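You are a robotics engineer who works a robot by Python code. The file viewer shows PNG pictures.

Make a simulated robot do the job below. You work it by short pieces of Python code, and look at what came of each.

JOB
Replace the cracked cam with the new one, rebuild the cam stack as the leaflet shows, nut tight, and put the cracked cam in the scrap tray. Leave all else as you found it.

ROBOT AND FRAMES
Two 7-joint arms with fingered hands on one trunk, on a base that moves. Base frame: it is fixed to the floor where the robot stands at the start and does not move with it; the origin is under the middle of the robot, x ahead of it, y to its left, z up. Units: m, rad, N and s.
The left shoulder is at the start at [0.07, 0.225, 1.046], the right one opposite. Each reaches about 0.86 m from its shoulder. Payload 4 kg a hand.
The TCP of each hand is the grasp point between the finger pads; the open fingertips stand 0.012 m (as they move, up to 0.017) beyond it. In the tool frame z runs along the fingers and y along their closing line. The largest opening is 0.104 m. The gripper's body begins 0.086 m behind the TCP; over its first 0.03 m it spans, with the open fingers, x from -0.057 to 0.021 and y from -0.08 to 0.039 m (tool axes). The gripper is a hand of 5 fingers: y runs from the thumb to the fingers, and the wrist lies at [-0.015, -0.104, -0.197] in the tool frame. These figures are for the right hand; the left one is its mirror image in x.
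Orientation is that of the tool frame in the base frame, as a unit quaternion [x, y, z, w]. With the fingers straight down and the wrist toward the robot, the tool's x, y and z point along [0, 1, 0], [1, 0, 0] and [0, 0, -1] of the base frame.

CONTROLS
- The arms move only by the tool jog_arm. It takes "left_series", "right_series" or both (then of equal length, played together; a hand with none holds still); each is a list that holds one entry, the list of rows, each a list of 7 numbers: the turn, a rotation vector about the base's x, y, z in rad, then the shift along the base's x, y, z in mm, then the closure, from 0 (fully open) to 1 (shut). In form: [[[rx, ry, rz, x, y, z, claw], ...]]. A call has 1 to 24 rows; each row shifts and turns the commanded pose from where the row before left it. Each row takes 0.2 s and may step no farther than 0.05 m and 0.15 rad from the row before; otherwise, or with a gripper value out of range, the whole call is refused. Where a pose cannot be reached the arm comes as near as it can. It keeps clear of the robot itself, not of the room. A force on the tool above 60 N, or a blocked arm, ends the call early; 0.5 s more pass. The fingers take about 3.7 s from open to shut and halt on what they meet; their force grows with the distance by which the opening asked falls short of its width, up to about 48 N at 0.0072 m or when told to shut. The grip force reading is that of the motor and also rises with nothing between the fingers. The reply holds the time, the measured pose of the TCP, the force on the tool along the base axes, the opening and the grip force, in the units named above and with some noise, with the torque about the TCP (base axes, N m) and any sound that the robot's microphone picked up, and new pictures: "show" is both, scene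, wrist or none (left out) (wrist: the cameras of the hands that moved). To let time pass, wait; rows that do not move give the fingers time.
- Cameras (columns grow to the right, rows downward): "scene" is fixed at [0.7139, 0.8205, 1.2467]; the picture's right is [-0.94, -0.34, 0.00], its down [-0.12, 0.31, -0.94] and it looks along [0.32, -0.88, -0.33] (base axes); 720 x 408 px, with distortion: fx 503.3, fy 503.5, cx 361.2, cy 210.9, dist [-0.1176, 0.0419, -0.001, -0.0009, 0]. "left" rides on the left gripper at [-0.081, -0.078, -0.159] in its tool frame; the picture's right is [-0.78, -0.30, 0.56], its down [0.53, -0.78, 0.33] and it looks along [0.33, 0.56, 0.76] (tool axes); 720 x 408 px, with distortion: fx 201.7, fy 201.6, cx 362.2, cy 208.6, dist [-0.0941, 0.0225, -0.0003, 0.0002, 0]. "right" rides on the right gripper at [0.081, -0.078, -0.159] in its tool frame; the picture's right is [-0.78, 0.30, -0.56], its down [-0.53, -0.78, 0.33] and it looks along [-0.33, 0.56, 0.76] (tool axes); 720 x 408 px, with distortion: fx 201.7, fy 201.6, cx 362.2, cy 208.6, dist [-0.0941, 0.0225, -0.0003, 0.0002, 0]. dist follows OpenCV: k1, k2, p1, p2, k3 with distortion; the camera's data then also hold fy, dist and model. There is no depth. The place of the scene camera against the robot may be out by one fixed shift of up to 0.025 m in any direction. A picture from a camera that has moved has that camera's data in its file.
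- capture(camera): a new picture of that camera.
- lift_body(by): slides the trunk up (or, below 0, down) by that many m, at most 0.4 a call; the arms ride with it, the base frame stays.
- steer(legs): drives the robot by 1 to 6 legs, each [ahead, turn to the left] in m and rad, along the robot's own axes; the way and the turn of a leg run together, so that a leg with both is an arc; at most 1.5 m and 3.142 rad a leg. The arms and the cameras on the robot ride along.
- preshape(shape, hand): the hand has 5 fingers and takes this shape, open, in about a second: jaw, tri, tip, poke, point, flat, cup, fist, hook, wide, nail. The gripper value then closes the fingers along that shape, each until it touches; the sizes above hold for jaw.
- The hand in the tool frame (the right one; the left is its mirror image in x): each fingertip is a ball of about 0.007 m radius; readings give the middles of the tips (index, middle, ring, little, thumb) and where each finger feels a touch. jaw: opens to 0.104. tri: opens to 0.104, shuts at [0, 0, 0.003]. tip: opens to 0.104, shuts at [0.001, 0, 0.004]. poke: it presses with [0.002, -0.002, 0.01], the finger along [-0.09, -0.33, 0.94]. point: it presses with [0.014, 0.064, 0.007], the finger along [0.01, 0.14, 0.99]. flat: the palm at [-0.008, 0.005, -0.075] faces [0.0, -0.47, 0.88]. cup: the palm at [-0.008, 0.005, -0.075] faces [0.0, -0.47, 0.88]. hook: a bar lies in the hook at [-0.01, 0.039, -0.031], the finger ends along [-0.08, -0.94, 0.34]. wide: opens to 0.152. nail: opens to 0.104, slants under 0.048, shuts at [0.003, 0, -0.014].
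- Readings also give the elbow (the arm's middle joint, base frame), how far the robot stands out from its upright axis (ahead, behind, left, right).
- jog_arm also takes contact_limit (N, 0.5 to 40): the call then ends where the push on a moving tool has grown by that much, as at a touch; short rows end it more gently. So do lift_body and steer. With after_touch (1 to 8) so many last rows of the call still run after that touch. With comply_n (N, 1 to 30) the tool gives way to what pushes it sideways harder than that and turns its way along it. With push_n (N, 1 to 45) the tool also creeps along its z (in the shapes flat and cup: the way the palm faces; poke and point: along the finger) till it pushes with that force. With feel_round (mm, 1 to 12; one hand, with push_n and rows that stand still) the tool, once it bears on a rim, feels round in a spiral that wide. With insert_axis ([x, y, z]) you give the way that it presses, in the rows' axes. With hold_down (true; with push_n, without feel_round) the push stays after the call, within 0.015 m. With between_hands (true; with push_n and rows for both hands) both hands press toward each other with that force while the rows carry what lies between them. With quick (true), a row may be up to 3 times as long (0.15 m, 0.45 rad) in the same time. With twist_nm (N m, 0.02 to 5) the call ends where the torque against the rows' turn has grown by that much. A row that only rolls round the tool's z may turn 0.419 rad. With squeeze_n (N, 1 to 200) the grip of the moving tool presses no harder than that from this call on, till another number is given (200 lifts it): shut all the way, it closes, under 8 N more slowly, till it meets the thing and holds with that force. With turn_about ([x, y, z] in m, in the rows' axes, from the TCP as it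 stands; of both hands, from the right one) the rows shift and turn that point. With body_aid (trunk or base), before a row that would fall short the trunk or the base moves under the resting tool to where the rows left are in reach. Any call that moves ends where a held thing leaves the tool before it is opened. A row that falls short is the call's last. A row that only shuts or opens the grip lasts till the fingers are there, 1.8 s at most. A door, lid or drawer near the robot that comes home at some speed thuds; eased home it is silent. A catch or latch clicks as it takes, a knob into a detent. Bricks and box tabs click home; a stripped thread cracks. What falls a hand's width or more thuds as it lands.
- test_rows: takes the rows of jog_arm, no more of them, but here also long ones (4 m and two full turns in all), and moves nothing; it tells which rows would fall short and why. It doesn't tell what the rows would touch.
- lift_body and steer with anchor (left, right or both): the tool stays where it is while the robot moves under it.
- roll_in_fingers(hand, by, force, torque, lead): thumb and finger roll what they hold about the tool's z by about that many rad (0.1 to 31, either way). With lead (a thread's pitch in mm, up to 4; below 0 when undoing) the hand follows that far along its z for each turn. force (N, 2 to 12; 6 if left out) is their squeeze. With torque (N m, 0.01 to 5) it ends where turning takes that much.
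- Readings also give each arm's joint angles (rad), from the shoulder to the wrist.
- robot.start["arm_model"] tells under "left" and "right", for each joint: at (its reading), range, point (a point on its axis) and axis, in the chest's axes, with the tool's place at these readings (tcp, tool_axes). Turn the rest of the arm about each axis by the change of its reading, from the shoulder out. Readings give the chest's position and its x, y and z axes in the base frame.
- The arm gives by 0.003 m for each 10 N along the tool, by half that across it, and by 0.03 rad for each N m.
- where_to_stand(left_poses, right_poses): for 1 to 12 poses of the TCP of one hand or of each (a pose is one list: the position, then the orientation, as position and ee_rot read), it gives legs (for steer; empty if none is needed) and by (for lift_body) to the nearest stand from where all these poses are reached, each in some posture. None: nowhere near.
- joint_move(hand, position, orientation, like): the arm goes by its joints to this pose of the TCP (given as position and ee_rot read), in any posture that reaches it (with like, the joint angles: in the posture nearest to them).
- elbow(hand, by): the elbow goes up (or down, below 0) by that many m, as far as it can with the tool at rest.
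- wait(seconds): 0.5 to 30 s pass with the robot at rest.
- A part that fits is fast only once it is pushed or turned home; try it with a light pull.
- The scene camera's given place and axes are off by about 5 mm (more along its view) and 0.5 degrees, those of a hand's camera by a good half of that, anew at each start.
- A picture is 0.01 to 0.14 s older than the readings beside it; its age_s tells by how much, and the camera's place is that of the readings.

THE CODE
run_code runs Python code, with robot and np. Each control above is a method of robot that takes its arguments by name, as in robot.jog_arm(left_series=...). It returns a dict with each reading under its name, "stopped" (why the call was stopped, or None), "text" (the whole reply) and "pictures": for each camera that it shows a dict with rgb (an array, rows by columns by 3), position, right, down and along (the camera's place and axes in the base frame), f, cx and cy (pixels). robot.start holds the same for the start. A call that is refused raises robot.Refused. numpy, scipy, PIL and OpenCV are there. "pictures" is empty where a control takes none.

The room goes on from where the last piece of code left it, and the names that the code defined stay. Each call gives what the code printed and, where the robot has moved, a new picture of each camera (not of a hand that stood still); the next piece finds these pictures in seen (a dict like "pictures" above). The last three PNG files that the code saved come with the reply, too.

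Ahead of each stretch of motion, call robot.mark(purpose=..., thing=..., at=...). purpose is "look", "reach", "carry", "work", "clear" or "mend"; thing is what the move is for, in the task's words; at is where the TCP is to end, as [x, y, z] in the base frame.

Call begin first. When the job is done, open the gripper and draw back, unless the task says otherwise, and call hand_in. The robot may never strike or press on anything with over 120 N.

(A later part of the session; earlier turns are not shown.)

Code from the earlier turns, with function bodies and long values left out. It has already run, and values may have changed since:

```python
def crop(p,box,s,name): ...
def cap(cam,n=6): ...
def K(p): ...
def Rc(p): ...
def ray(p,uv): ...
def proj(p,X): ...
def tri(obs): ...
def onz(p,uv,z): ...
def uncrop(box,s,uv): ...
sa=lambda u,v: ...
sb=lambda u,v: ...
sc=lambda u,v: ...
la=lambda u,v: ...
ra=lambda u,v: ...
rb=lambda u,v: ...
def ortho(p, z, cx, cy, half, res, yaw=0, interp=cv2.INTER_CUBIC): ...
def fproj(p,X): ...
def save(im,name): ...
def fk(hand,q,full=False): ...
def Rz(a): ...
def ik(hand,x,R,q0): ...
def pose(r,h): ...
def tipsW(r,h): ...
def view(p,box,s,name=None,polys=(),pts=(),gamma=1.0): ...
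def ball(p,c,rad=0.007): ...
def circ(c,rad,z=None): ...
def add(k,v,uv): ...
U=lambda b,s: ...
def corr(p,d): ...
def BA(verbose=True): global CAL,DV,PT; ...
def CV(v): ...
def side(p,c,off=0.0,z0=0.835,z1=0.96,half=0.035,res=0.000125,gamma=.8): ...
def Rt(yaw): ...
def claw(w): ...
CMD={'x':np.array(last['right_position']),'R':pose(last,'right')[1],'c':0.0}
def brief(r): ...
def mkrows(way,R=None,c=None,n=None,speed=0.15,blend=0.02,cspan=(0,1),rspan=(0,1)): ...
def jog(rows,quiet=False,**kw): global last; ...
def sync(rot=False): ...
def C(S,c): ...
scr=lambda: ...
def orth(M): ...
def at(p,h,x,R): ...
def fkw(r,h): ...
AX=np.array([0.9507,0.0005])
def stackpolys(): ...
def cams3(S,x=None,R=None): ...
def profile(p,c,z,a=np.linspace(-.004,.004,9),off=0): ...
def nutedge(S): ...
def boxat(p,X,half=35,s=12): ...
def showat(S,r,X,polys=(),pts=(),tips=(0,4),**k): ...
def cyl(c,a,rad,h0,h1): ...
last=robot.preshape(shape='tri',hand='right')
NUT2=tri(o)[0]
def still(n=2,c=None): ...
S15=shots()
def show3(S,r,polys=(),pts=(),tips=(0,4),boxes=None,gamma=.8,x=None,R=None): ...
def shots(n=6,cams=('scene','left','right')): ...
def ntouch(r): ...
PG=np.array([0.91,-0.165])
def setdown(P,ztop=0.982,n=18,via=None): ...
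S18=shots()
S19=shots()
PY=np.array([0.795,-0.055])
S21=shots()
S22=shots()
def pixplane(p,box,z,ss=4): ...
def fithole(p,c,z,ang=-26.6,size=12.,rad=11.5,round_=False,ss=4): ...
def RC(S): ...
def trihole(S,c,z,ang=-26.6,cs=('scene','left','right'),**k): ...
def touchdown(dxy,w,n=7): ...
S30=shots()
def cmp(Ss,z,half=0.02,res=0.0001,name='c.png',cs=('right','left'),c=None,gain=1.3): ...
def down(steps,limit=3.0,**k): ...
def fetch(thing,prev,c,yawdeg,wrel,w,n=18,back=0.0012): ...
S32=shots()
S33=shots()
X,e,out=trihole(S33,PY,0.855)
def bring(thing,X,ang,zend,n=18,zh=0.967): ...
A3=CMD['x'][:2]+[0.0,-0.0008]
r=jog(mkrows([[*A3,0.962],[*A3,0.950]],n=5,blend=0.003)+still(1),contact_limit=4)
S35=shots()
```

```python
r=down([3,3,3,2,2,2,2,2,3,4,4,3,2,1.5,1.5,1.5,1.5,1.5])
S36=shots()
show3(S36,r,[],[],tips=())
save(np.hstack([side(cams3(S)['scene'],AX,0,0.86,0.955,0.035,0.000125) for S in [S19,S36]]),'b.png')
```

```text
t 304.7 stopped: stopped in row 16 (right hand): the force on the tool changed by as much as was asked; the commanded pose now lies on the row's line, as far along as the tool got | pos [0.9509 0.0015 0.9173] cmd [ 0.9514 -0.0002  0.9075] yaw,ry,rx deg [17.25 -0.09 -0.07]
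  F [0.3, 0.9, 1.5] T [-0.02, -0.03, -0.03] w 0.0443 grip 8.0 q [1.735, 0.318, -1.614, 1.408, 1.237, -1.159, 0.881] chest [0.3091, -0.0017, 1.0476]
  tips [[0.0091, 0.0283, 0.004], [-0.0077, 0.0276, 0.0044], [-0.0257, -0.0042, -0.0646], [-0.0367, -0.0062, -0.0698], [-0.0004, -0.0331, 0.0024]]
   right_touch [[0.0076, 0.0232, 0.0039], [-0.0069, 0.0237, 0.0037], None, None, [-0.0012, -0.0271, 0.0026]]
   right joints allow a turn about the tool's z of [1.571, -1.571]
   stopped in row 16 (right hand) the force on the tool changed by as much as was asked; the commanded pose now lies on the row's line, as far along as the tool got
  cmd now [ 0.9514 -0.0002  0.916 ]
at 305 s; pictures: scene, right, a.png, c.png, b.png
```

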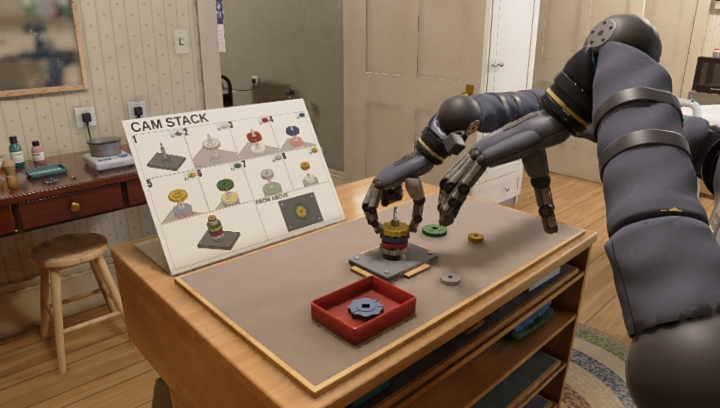

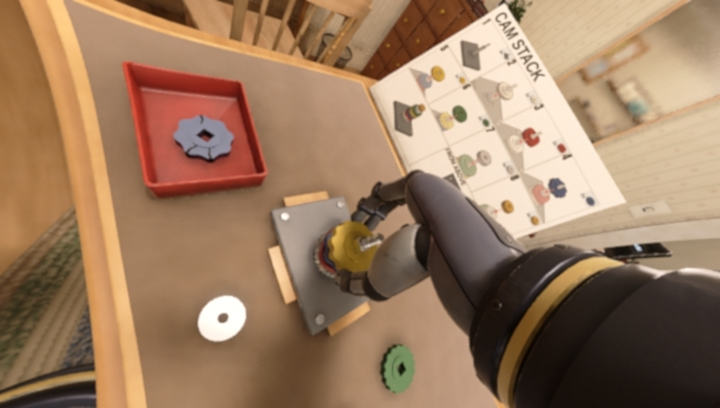

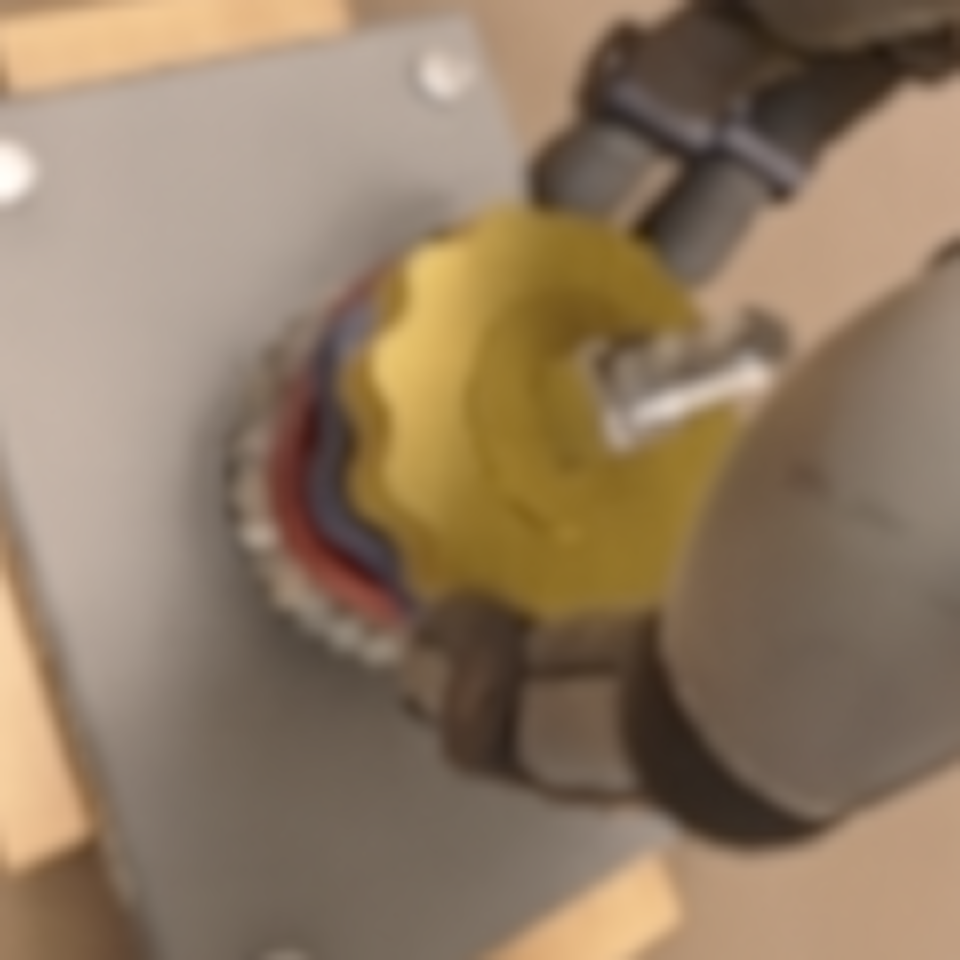

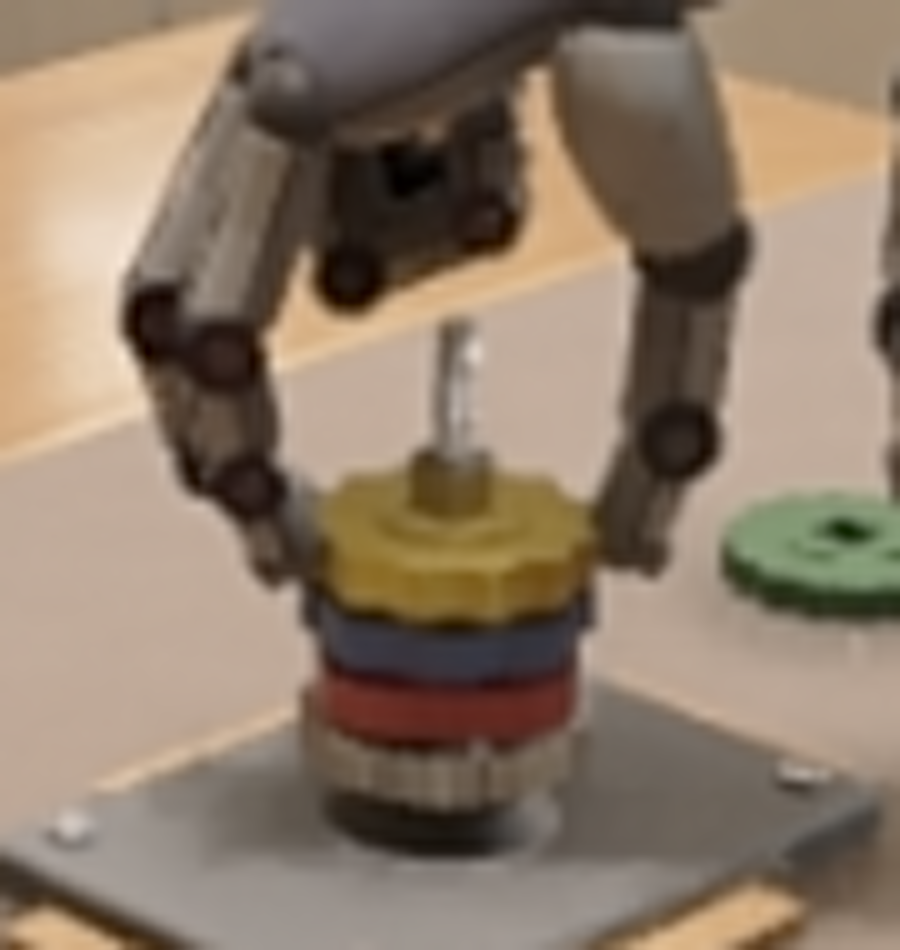

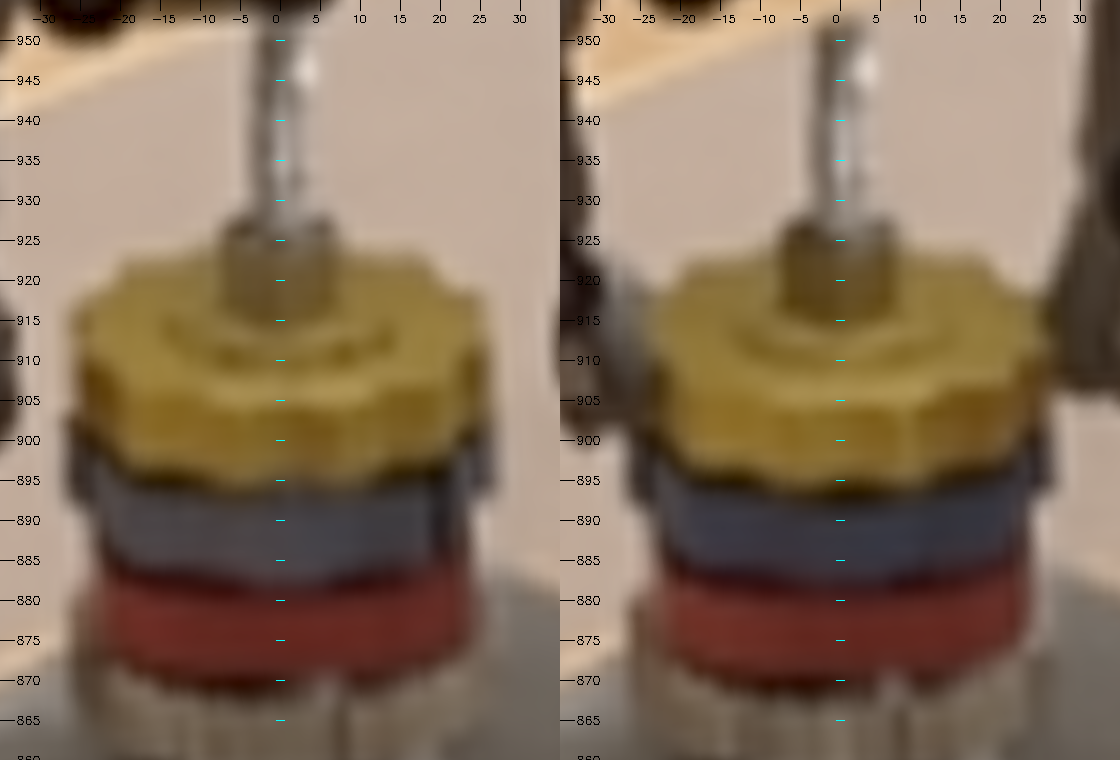

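```python
CMD['x'][2]=0.9152
r=fetch("green cam","yellow cam",(0.9109,-0.1658),20.0,0.064,0.064,back=0.0004)
S37=shots()
print(trihole(S37,PG,0.8544))
showat(S37,r,[*PG,0.86],tips=(0,1,4))
```

```text
None 0.0661
t 310.3 stopped: None | pos [ 0.9105 -0.1655  0.8591] cmd [ 0.9105 -0.1659  0.859 ] yaw,ry,rx deg [19.54 -0.09 -0.07]
  F [1.3, -0.2, -0.2] T [-0.03, -0.01, -0.01] w 0.0661 grip 0.1 q [1.637, 0.82, -1.63, 1.766, 1.206, -1.033, 0.717] chest [0.3086, -0.0003, 1.0464]
  tips [[0.0093, 0.0386, 0.005], [-0.0082, 0.0389, 0.0034], [-0.0252, -0.0071, -0.056], [-0.0351, -0.0091, -0.0621], [0.0006, -0.0403, 0.0029]]
   right joints allow a turn about the tool's z of [2.967, -2.269]
(array([ 0.9109, -0.1658,  0.8546]), [array([0. , 0.1]), array([-0.1, -0.4]), array([-0.4,  0.2])], [('scene', array([ 0.9111, -0.1666]), -20.84, 10.83), ('left', array([ 0.9104, -0.1655]), -25.89, 11.77), ('right', array([ 0.9115, -0.166 ]), -25.01, 11.46)])
at 310 s; pictures: scene, right, a.png, b.png, c.png
```

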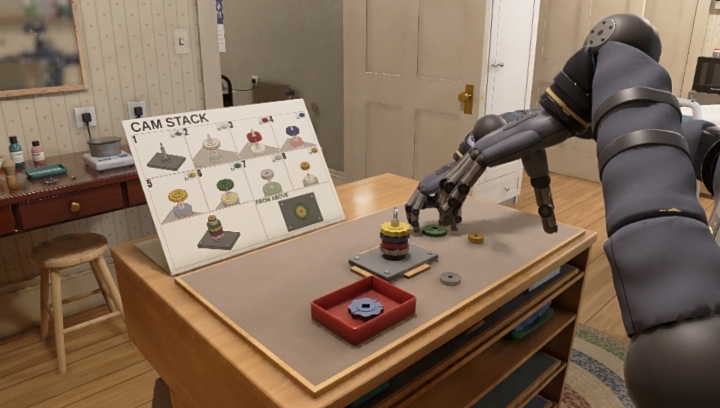

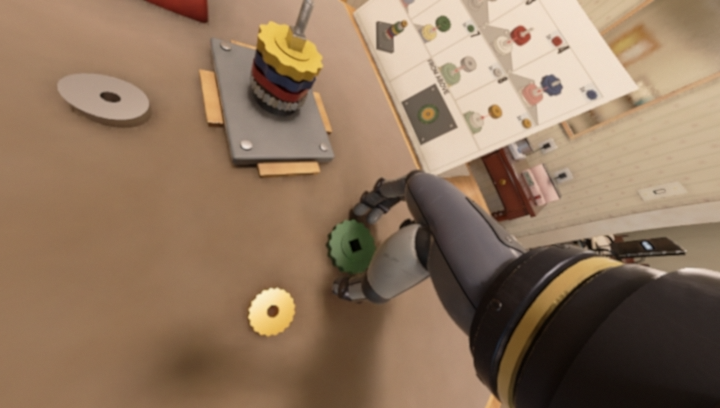

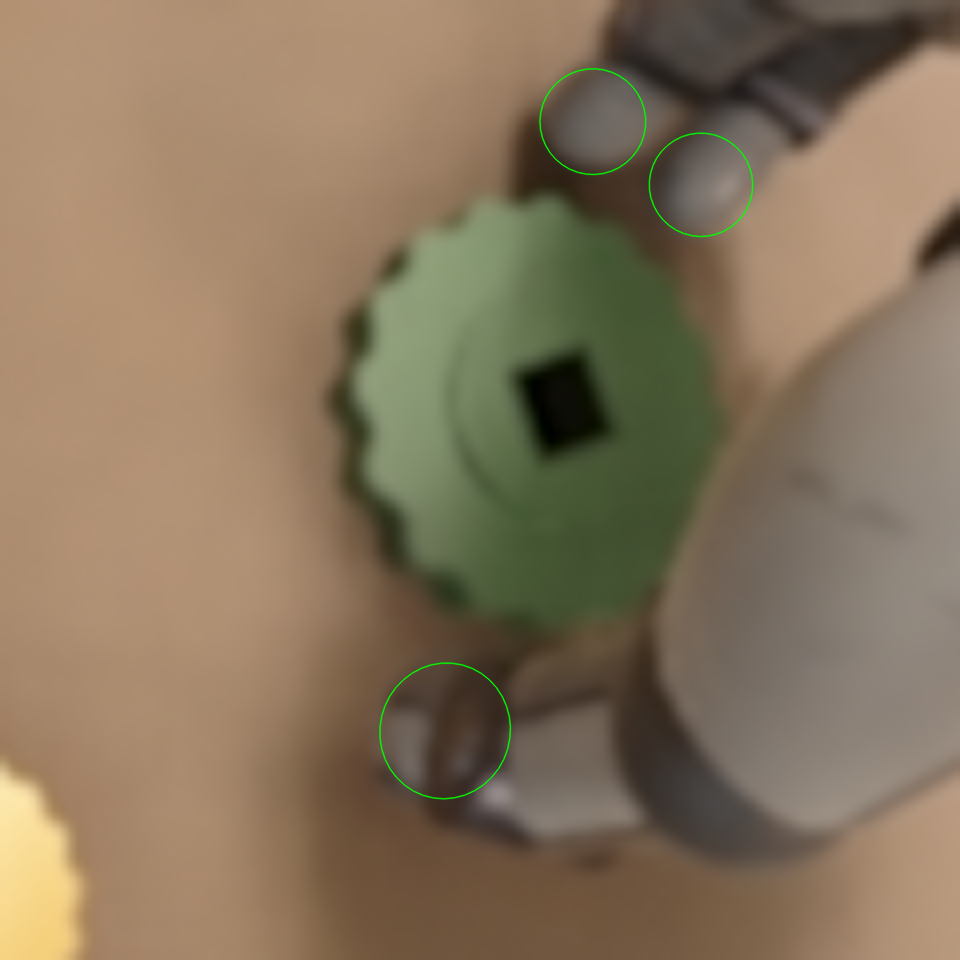

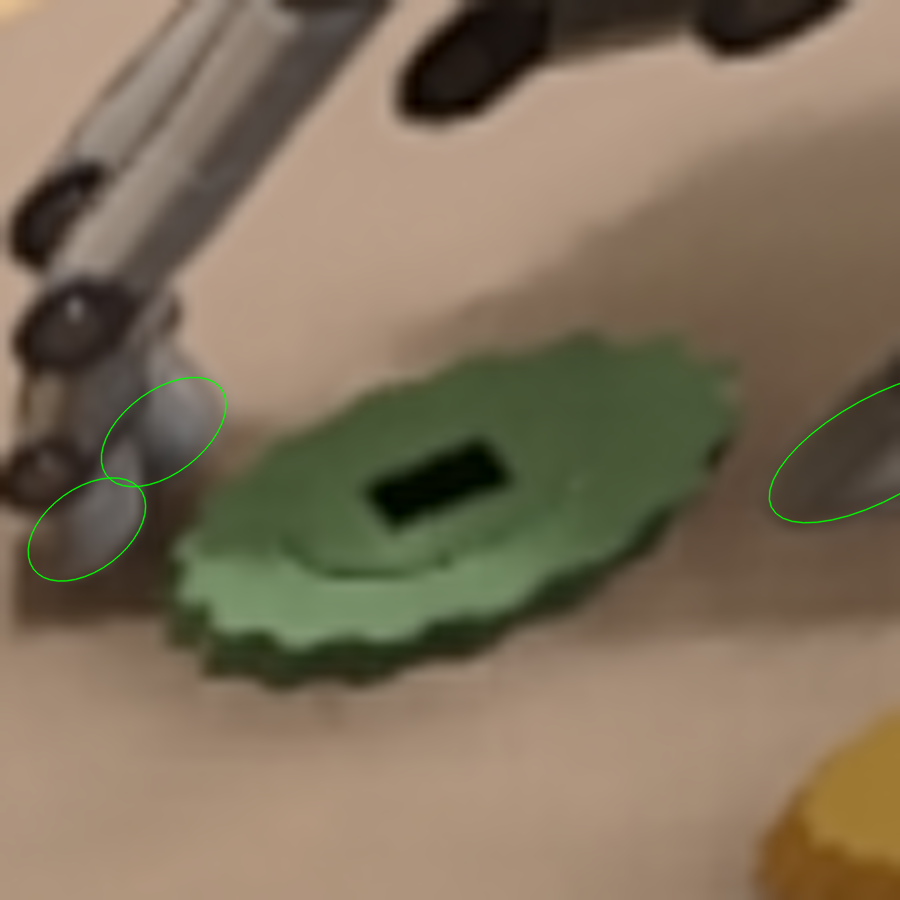

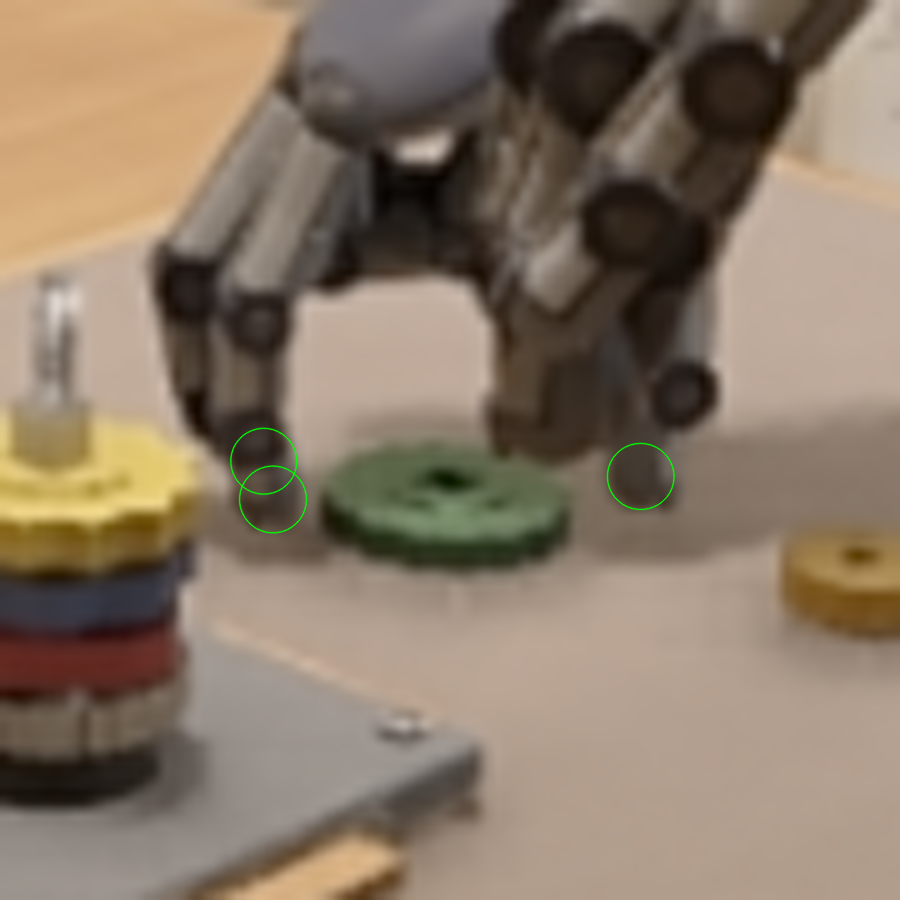

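```python
r=touchdown((0.4,0.0),0.058)
r=jog([[0,0,0,0,0,0,1.0]]+still(5,1.0),squeeze_n=8)
S38=shots();X,e,out=trihole(S38,PG,0.855);print(X,out)
angs=[(o[2]+26.6+45)%90-45-26.6 for o in out[1:]]
if ntouch(r)==3 and np.linalg.norm((X-CMD['x'])[:2])<0.003 and abs(angs[0]-angs[1])<4:
    r=bring("green cam",X,np.mean(angs),0.926)
    S39=shots();print(trihole(S39,AX,0.968,cs=('scene','left')))
    show3(S39,r,[circ([*AX,0.967],0.0265)],scr(),tips=())
```

```text
t 312.3 stopped: stopped in row 8 (right hand): the force on the tool changed by as much as was asked; the commanded pose now lies on the row's line, as far along as the tool got | pos [ 0.9097 -0.166   0.8545] cmd [ 0.9109 -0.1659  0.8486] yaw,ry,rx deg [19.54 -0.09 -0.07]
  F [0.0, 0.0, 1.8] T [-0.06, 0.0, 0.0] w 0.0582 grip 0.0 q [1.627, 0.82, -1.632, 1.765, 1.194, -1.025, 0.719] chest [0.3086, -0.0002, 1.0464]
  tips [[0.0087, 0.036, 0.0041], [-0.0091, 0.0366, 0.0036], [-0.0252, -0.0071, -0.056], [-0.0369, -0.0094, -0.0624], [0.0, -0.0369, 0.0033]]
   right_touch [None, [-0.0136, 0.0347, 0.0125], None, None, None]
   right joints allow a turn about the tool's z of [2.967, -2.269]
   stopped in row 8 (right hand) the force on the tool changed by as much as was asked; the commanded pose now lies on the row's line, as far along as the tool got
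t 314.6 stopped: None | pos [ 0.9098 -0.166   0.8545] cmd [ 0.9109 -0.1659  0.8544] yaw,ry,rx deg [19.54 -0.09 -0.07]
  F [-0.2, 0.5, 0.6] T [-0.01, -0.03, 0.02] w 0.0445 grip 7.6 q [1.627, 0.819, -1.632, 1.763, 1.194, -1.025, 0.719] chest [0.3087, -0.0002, 1.0464]
  tips [[0.009, 0.0283, 0.0047], [-0.0098, 0.0282, 0.0042], [-0.0256, -0.0056, -0.0654], [-0.0368, -0.0062, -0.0707], [0.0, -0.0329, 0.0031]]
   right_mean force [0.33, -0.09, 0.65]
   right_touch [[0.0084, 0.0224, 0.0051], [-0.0078, 0.024, 0.005], None, None, [-0.0008, -0.0279, 0.0032]]
   right joints allow a turn about the tool's z of [2.967, -2.269]
[ 0.9101 -0.1668  0.8545] [('scene', array([ 0.9097, -0.1661]), -26.97, 10.56), ('left', array([ 0.9093, -0.1656]), -25.58, 11.65), ('right', array([ 0.9105, -0.1671]), -23.92, 11.48)]
offset [-0.0008 -0.0009] turn -1.8500000000000014
t 318.6 stopped: None | pos [0.9504 0.0021 0.9657] cmd [0.9515 0.0014 0.967 ] yaw,ry,rx deg [18.14 -0.32  0.05]
  F [-0.1, 0.0, -1.1] T [-0.01, 0.05, -0.01] w 0.0445 grip 7.5 q [1.796, 0.304, -1.55, 1.363, 1.307, -1.23, 0.805] chest [0.3089, -0.0001, 1.0466]
  tips [[0.009, 0.0283, 0.0047], [-0.0088, 0.0288, 0.0036], [-0.0256, -0.0056, -0.0654], [-0.0368, -0.0062, -0.0707], [0.0006, -0.0329, 0.0027]]
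   right_touch [[0.0078, 0.0229, 0.004], [-0.0075, 0.0229, 0.0041], None, None, [0.0006, -0.0278, 0.0033]]
   right joints allow a turn about the tool's z of [1.571, -1.396]
(array([0.9503, 0.0012, 0.9665]), [array([0.1, 0.2]), array([-0.1, -0.3])], [('scene', array([0.9496, 0.0045]), -20.24, 10.28), ('left', array([0.9479, 0.0024]), -24.78, 11.58)])
at 319 s; pictures: scene, right, a.png, b.png, c.png
```

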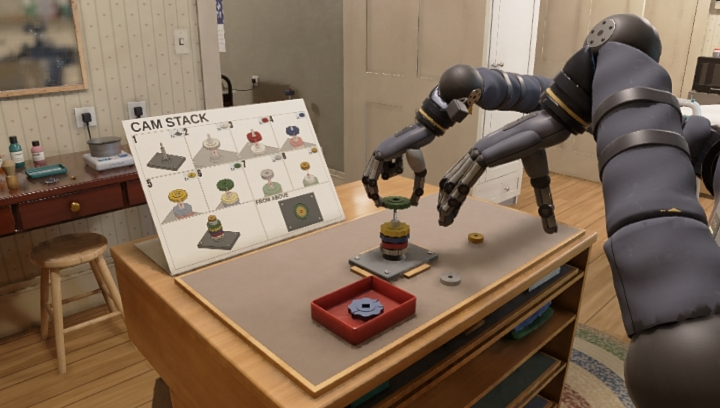

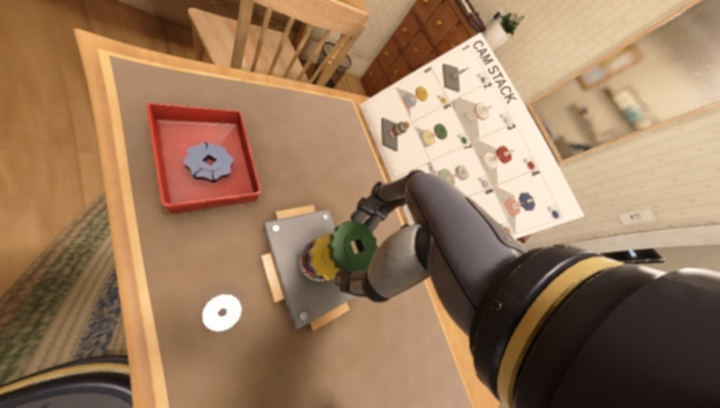

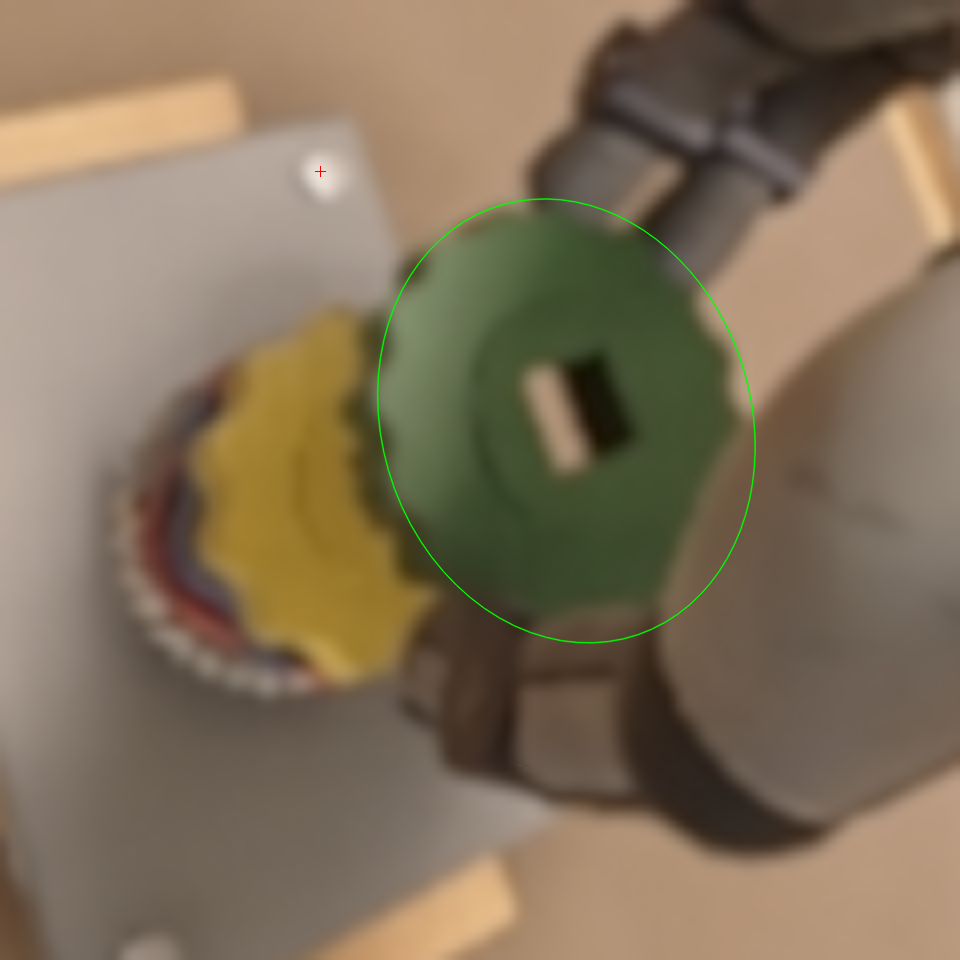

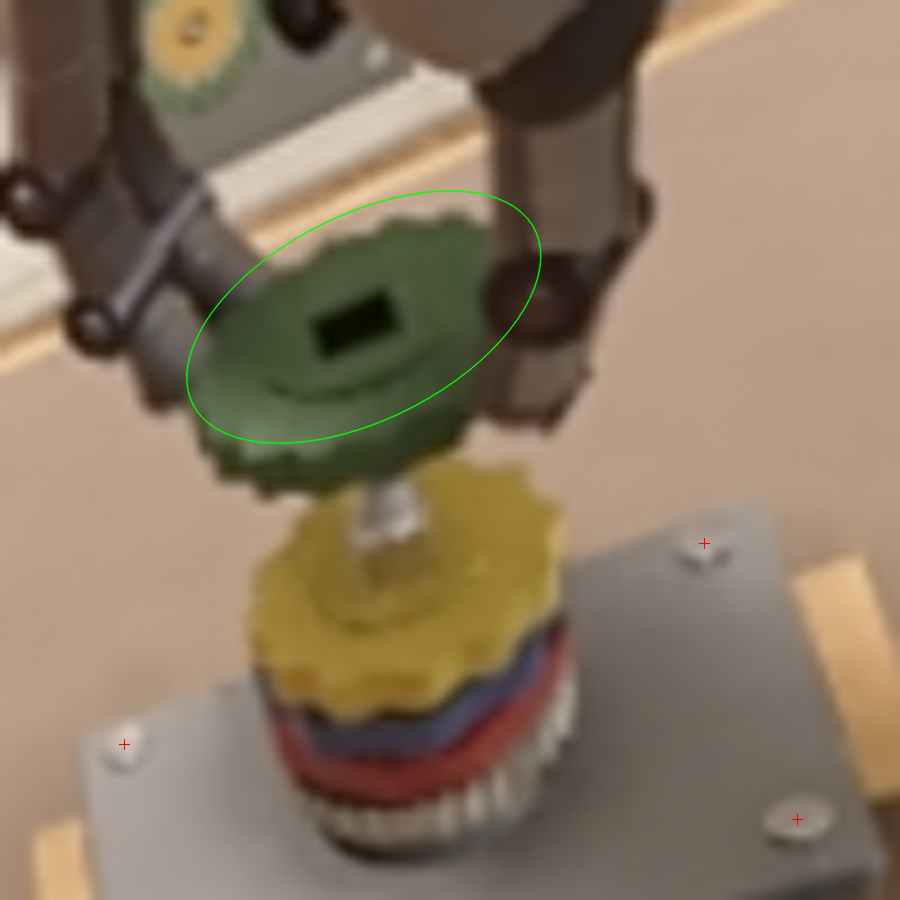

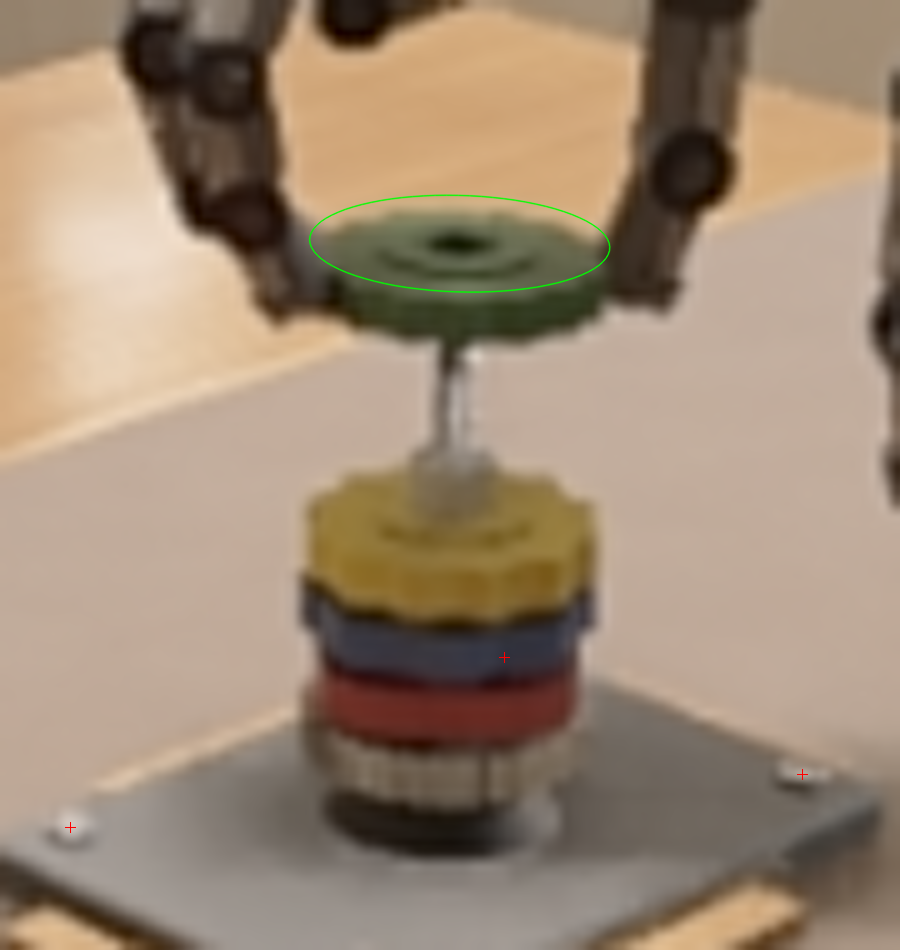

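```python
x0=CMD['x'].copy();z0=last['right_position'][2]
rows=[[0,0,np.radians(-0.4),0,-0.15,-2,1.0],[0,0,np.radians(-0.4),0,-0.15,-3,1.0]]+[[0,0,0,0,0,-s,1.0] for s in [4,4,4,4,3,2,2,2,2,2,2,2,1.5,1.5,1.5,1.5,1.5]]
r=jog(rows,contact_limit=3)
CMD['x']=np.array([x0[0],x0[1]-0.0003,x0[2]+r['right_position'][2]-z0]);print(CMD['x'])
S40=shots()
show3(S40,r,[],[],tips=())
save(np.hstack([side(cams3(S)['scene'],AX,0,0.86,0.955,0.035,0.000125) for S in [S15,S40]]),'b.png')
```

```text
t 322.7 stopped: stopped in row 18 (right hand): the force on the tool changed by as much as was asked; the commanded pose now lies on the row's line, as far along as the tool got | pos [0.9506 0.0021 0.9288] cmd [0.9515 0.0011 0.9215] yaw,ry,rx deg [17.25 -0.23  0.12]
  F [0.3, -0.8, 2.1] T [-0.01, 0.03, -0.01] w 0.0445 grip 8.5 q [1.754, 0.312, -1.604, 1.398, 1.258, -1.175, 0.869] chest [0.3086, -0.0002, 1.0459]
  tips [[0.009, 0.0283, 0.0047], [-0.0082, 0.028, 0.0037], [-0.0248, -0.004, -0.0654], [-0.0368, -0.0062, -0.0707], [-0.0003, -0.034, 0.0021]]
   right_touch [[0.008, 0.0226, 0.0038], [-0.0084, 0.024, 0.0044], None, None, [-0.0003, -0.0276, 0.0037]]
   right joints allow a turn about the tool's z of [1.571, -1.571]
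   stopped in row 18 (right hand) the force on the tool changed by as much as was asked; the commanded pose now lies on the row's line, as far along as the tool got
[0.9515 0.0011 0.9301]
at 323 s; pictures: scene, right, a.png, c.png, b.png
```

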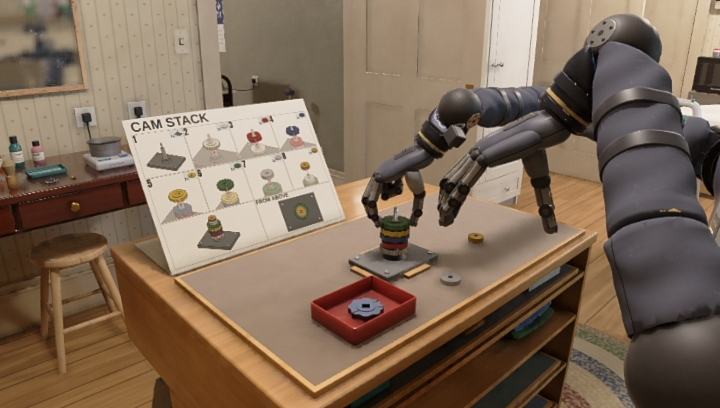

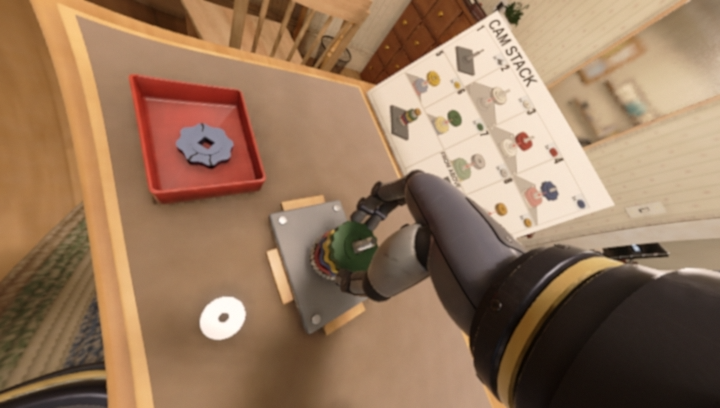

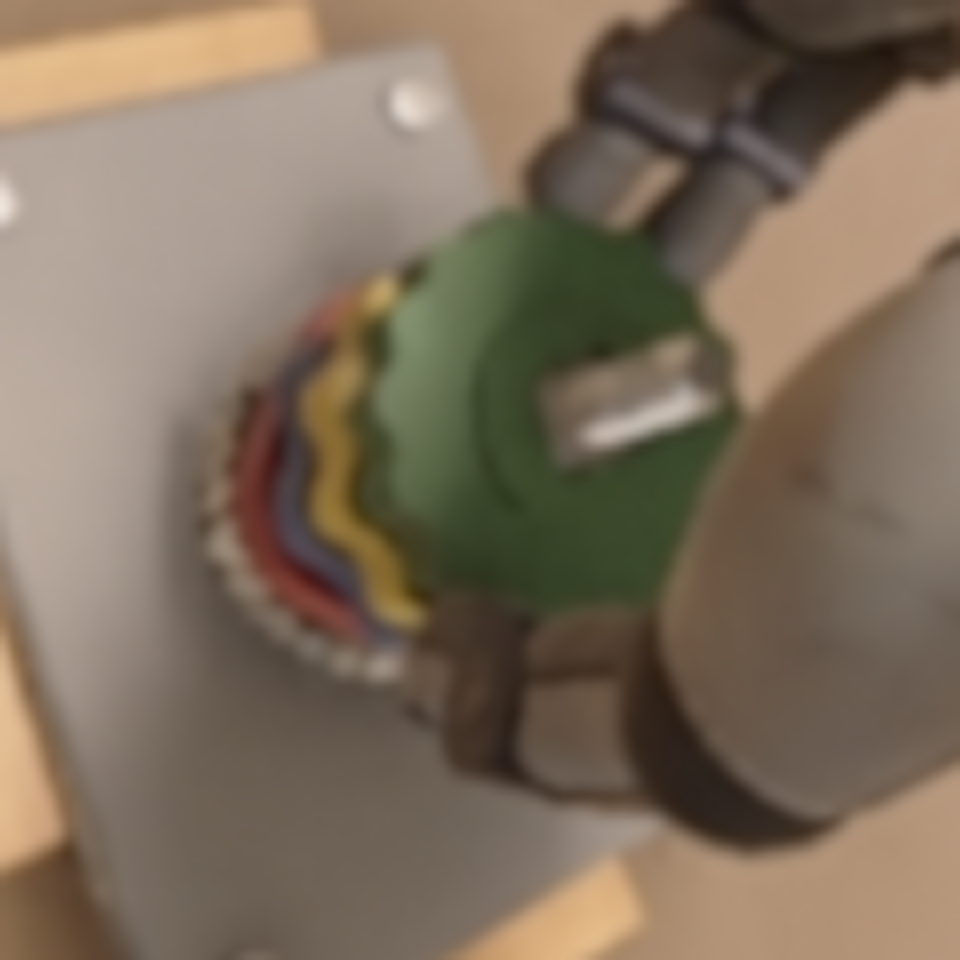

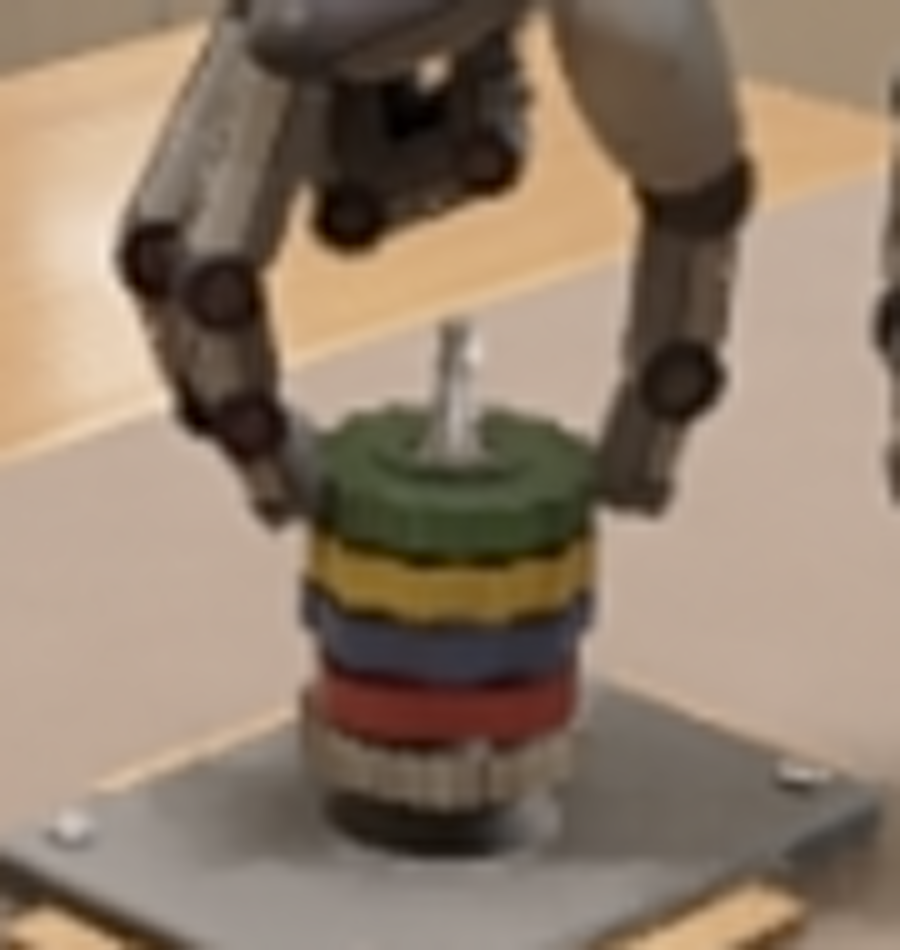

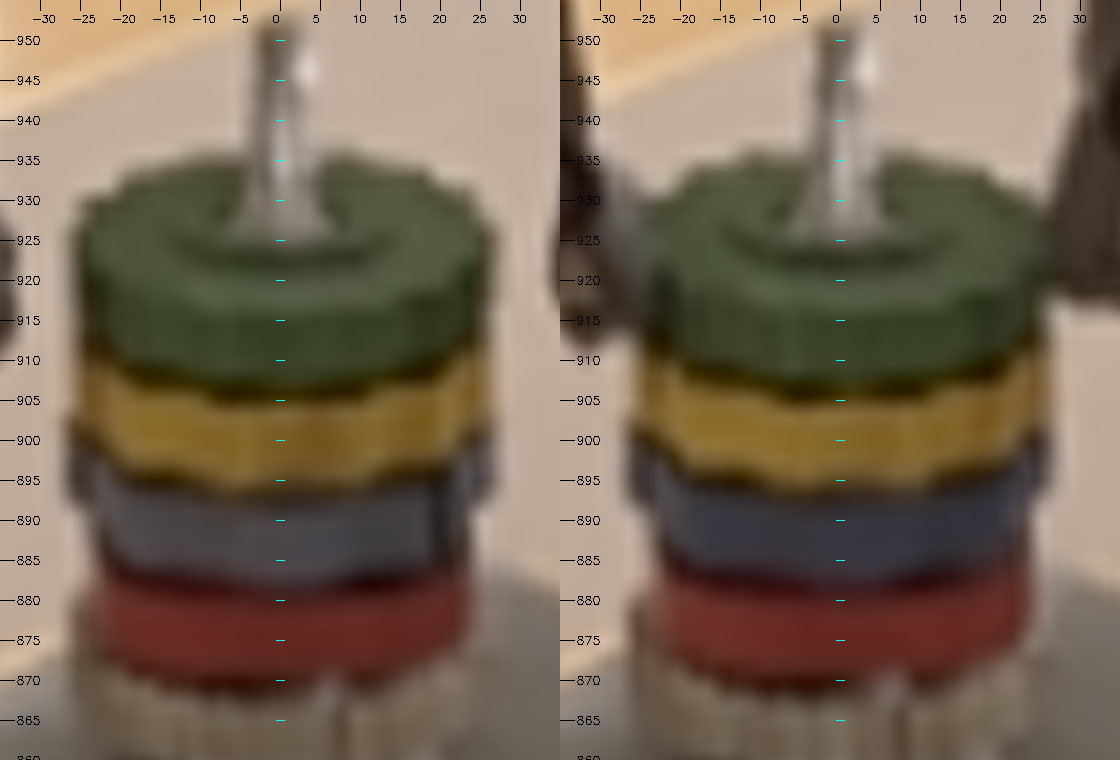

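```python
for S in [S37,S32,S22]:
    print('w',trihole(S,[0.837,0.039],0.851,size=7.,round_=True,rad=9))
for S in [S37,S18]:
    print('n',trihole(S,NUT2,0.856,size=7.,round_=True,rad=9))
P=cams3(S37,S37['x'],S37['R'])
save(np.hstack([side(P[c],np.array([0.837,0.039]),o,0.83,0.87,0.025,0.0001) for c,o in [('scene',0),('scene',0.0175),('right',0)]]),'a.png')
save(np.hstack([side(P[c],NUT2,o,0.83,0.87,0.025,0.0001) for c,o in [('scene',0),('scene',0.015),('left',0.015)]]),'b.png')
```

```text
w (array([0.8374, 0.0377, 0.8519]), [array([ 0.6, -0. ]), array([-0. ,  0.3]), array([ 2.7, -0.2])], [('scene', array([0.8386, 0.0362]), 1981.7, 8.03), ('left', array([0.8382, 0.037 ]), 1164.99, 7.64), ('right', array([0.8363, 0.0385]), -26.6, -1.81)])
w (array([0.8388, 0.0362, 0.8504]), [array([-0. ,  0.2]), array([ 0.4, -0.3]), array([-0.2, -0.4])], [('scene', array([0.8388, 0.0364]), 185.83, 8.06), ('left', array([0.8385, 0.0371]), -1074.13, 7.4), ('right', array([0.8382, 0.0355]), 1257.41, 7.68)])
w (array([0.839 , 0.0365, 0.8511]), [array([-0.1, -0. ]), array([ 0.1, -0.4]), array([-0.8,  0.1])], [('scene', array([0.8387, 0.0364]), 124.76, 8.04), ('left', array([0.8385, 0.037 ]), -8304.41, 7.45), ('right', array([0.84  , 0.0361]), 1090.31, 7.69)])
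n (array([ 0.8224, -0.1513,  0.8558]), [array([-0.2,  0.2]), array([-0.1, -0.7]), array([-1.1,  1.1])], [('scene', array([ 0.8222, -0.152 ]), -5872.73, 7.55), ('left', array([ 0.8214, -0.1504]), 672.74, 8.1), ('right', array([ 0.8234, -0.1513]), -275.42, 8.01)])
n (array([ 0.8223, -0.1504,  0.8564]), [array([-0.1,  0.1]), array([-0.1, -0.4]), array([-0.7,  0.8])], [('scene', array([ 0.8222, -0.152 ]), 42548.79, 7.4), ('left', array([ 0.8219, -0.1504]), 187.35, 8.06), ('right', array([ 0.823 , -0.1505]), 126.79, 8.04)])
at 323 s; pictures: a.png, b.png
```

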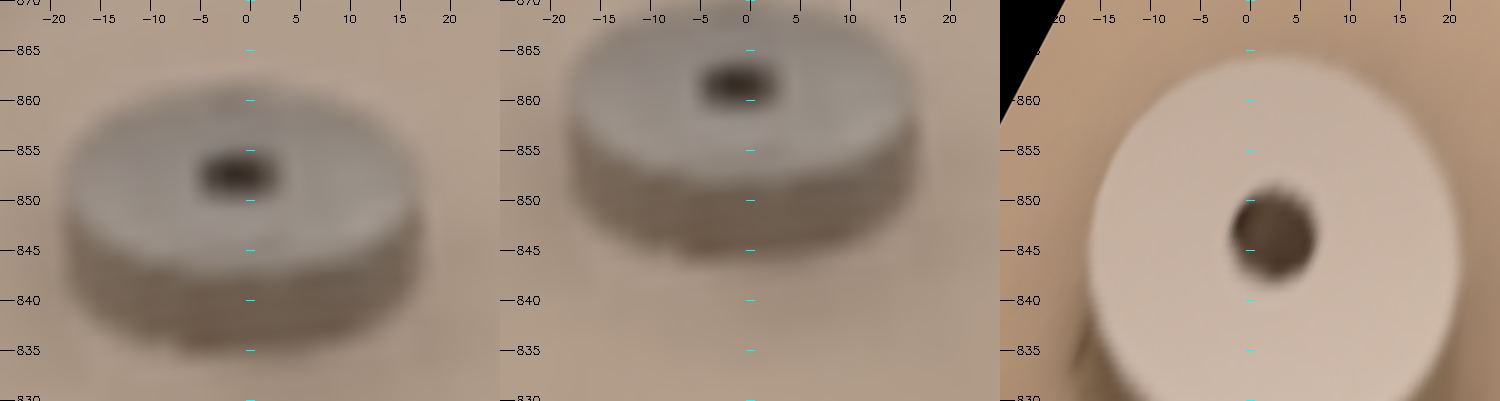

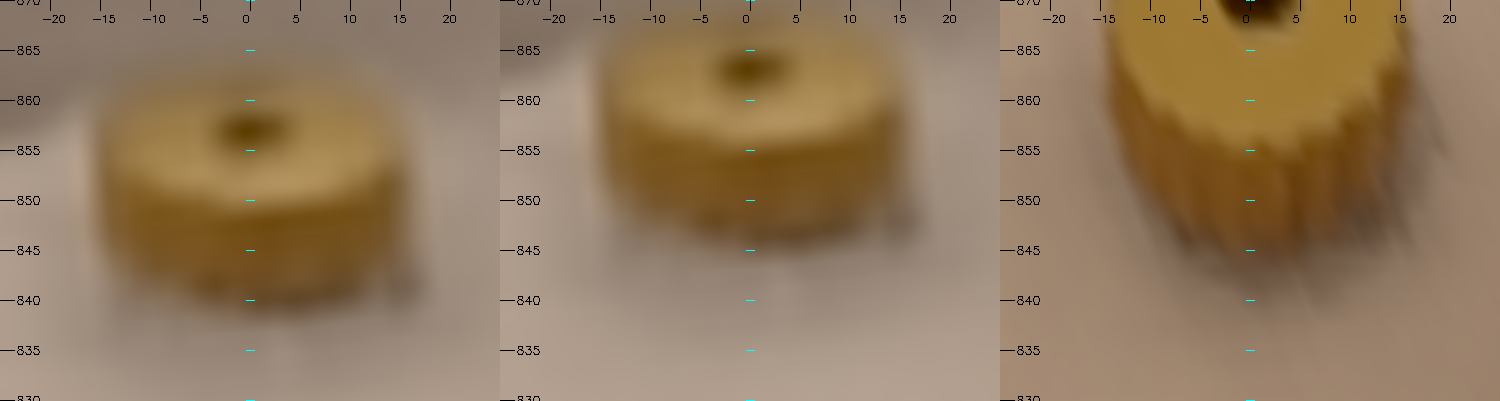

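```python
CMD['x'][2]=0.9283
PW=np.array([0.8388,0.0364])
r=fetch("washer","green cam",PW,18.0,0.064,0.046,n=16,back=0.0008)
S41=shots()
print(trihole(S41,PW,0.8508,size=7.6,round_=True,rad=9))
showat(S41,r,[*PW,0.86],tips=(0,1,4))
```

```text
None 0.0651
t 327.8 stopped: None | pos [0.8366 0.0377 0.8571] cmd [0.838  0.0362 0.859 ] yaw,ry,rx deg [17.82  0.   -0.  ]
  F [-0.2, -0.4, 0.0] T [-0.03, 0.0, 0.0] w 0.0459 grip 0.0 q [1.695, 0.333, -1.684, 1.827, 1.042, -1.253, 1.304] chest [0.3088, -0.0001, 1.046]
  tips [[0.0093, 0.0301, 0.0042], [-0.0087, 0.03, 0.0043], [-0.0248, -0.0069, -0.0553], [-0.0361, -0.0076, -0.0625], [0.0003, -0.0313, 0.0029]]
   right joints allow a turn about the tool's z of [2.443, -2.967]
(array([0.8387, 0.0368, 0.8516]), [array([-0.2, -0.2]), array([ 0.1, -0.4]), array([-1.1,  0.2])], [('scene', array([0.8386, 0.0358]), 16.05, 8.14), ('left', array([0.8385, 0.0371]), -2524.19, 8.07), ('right', array([0.8403, 0.0358]), 136.32, 8.05)])
at 328 s; pictures: scene, right, a.png, b.png, c.png
```

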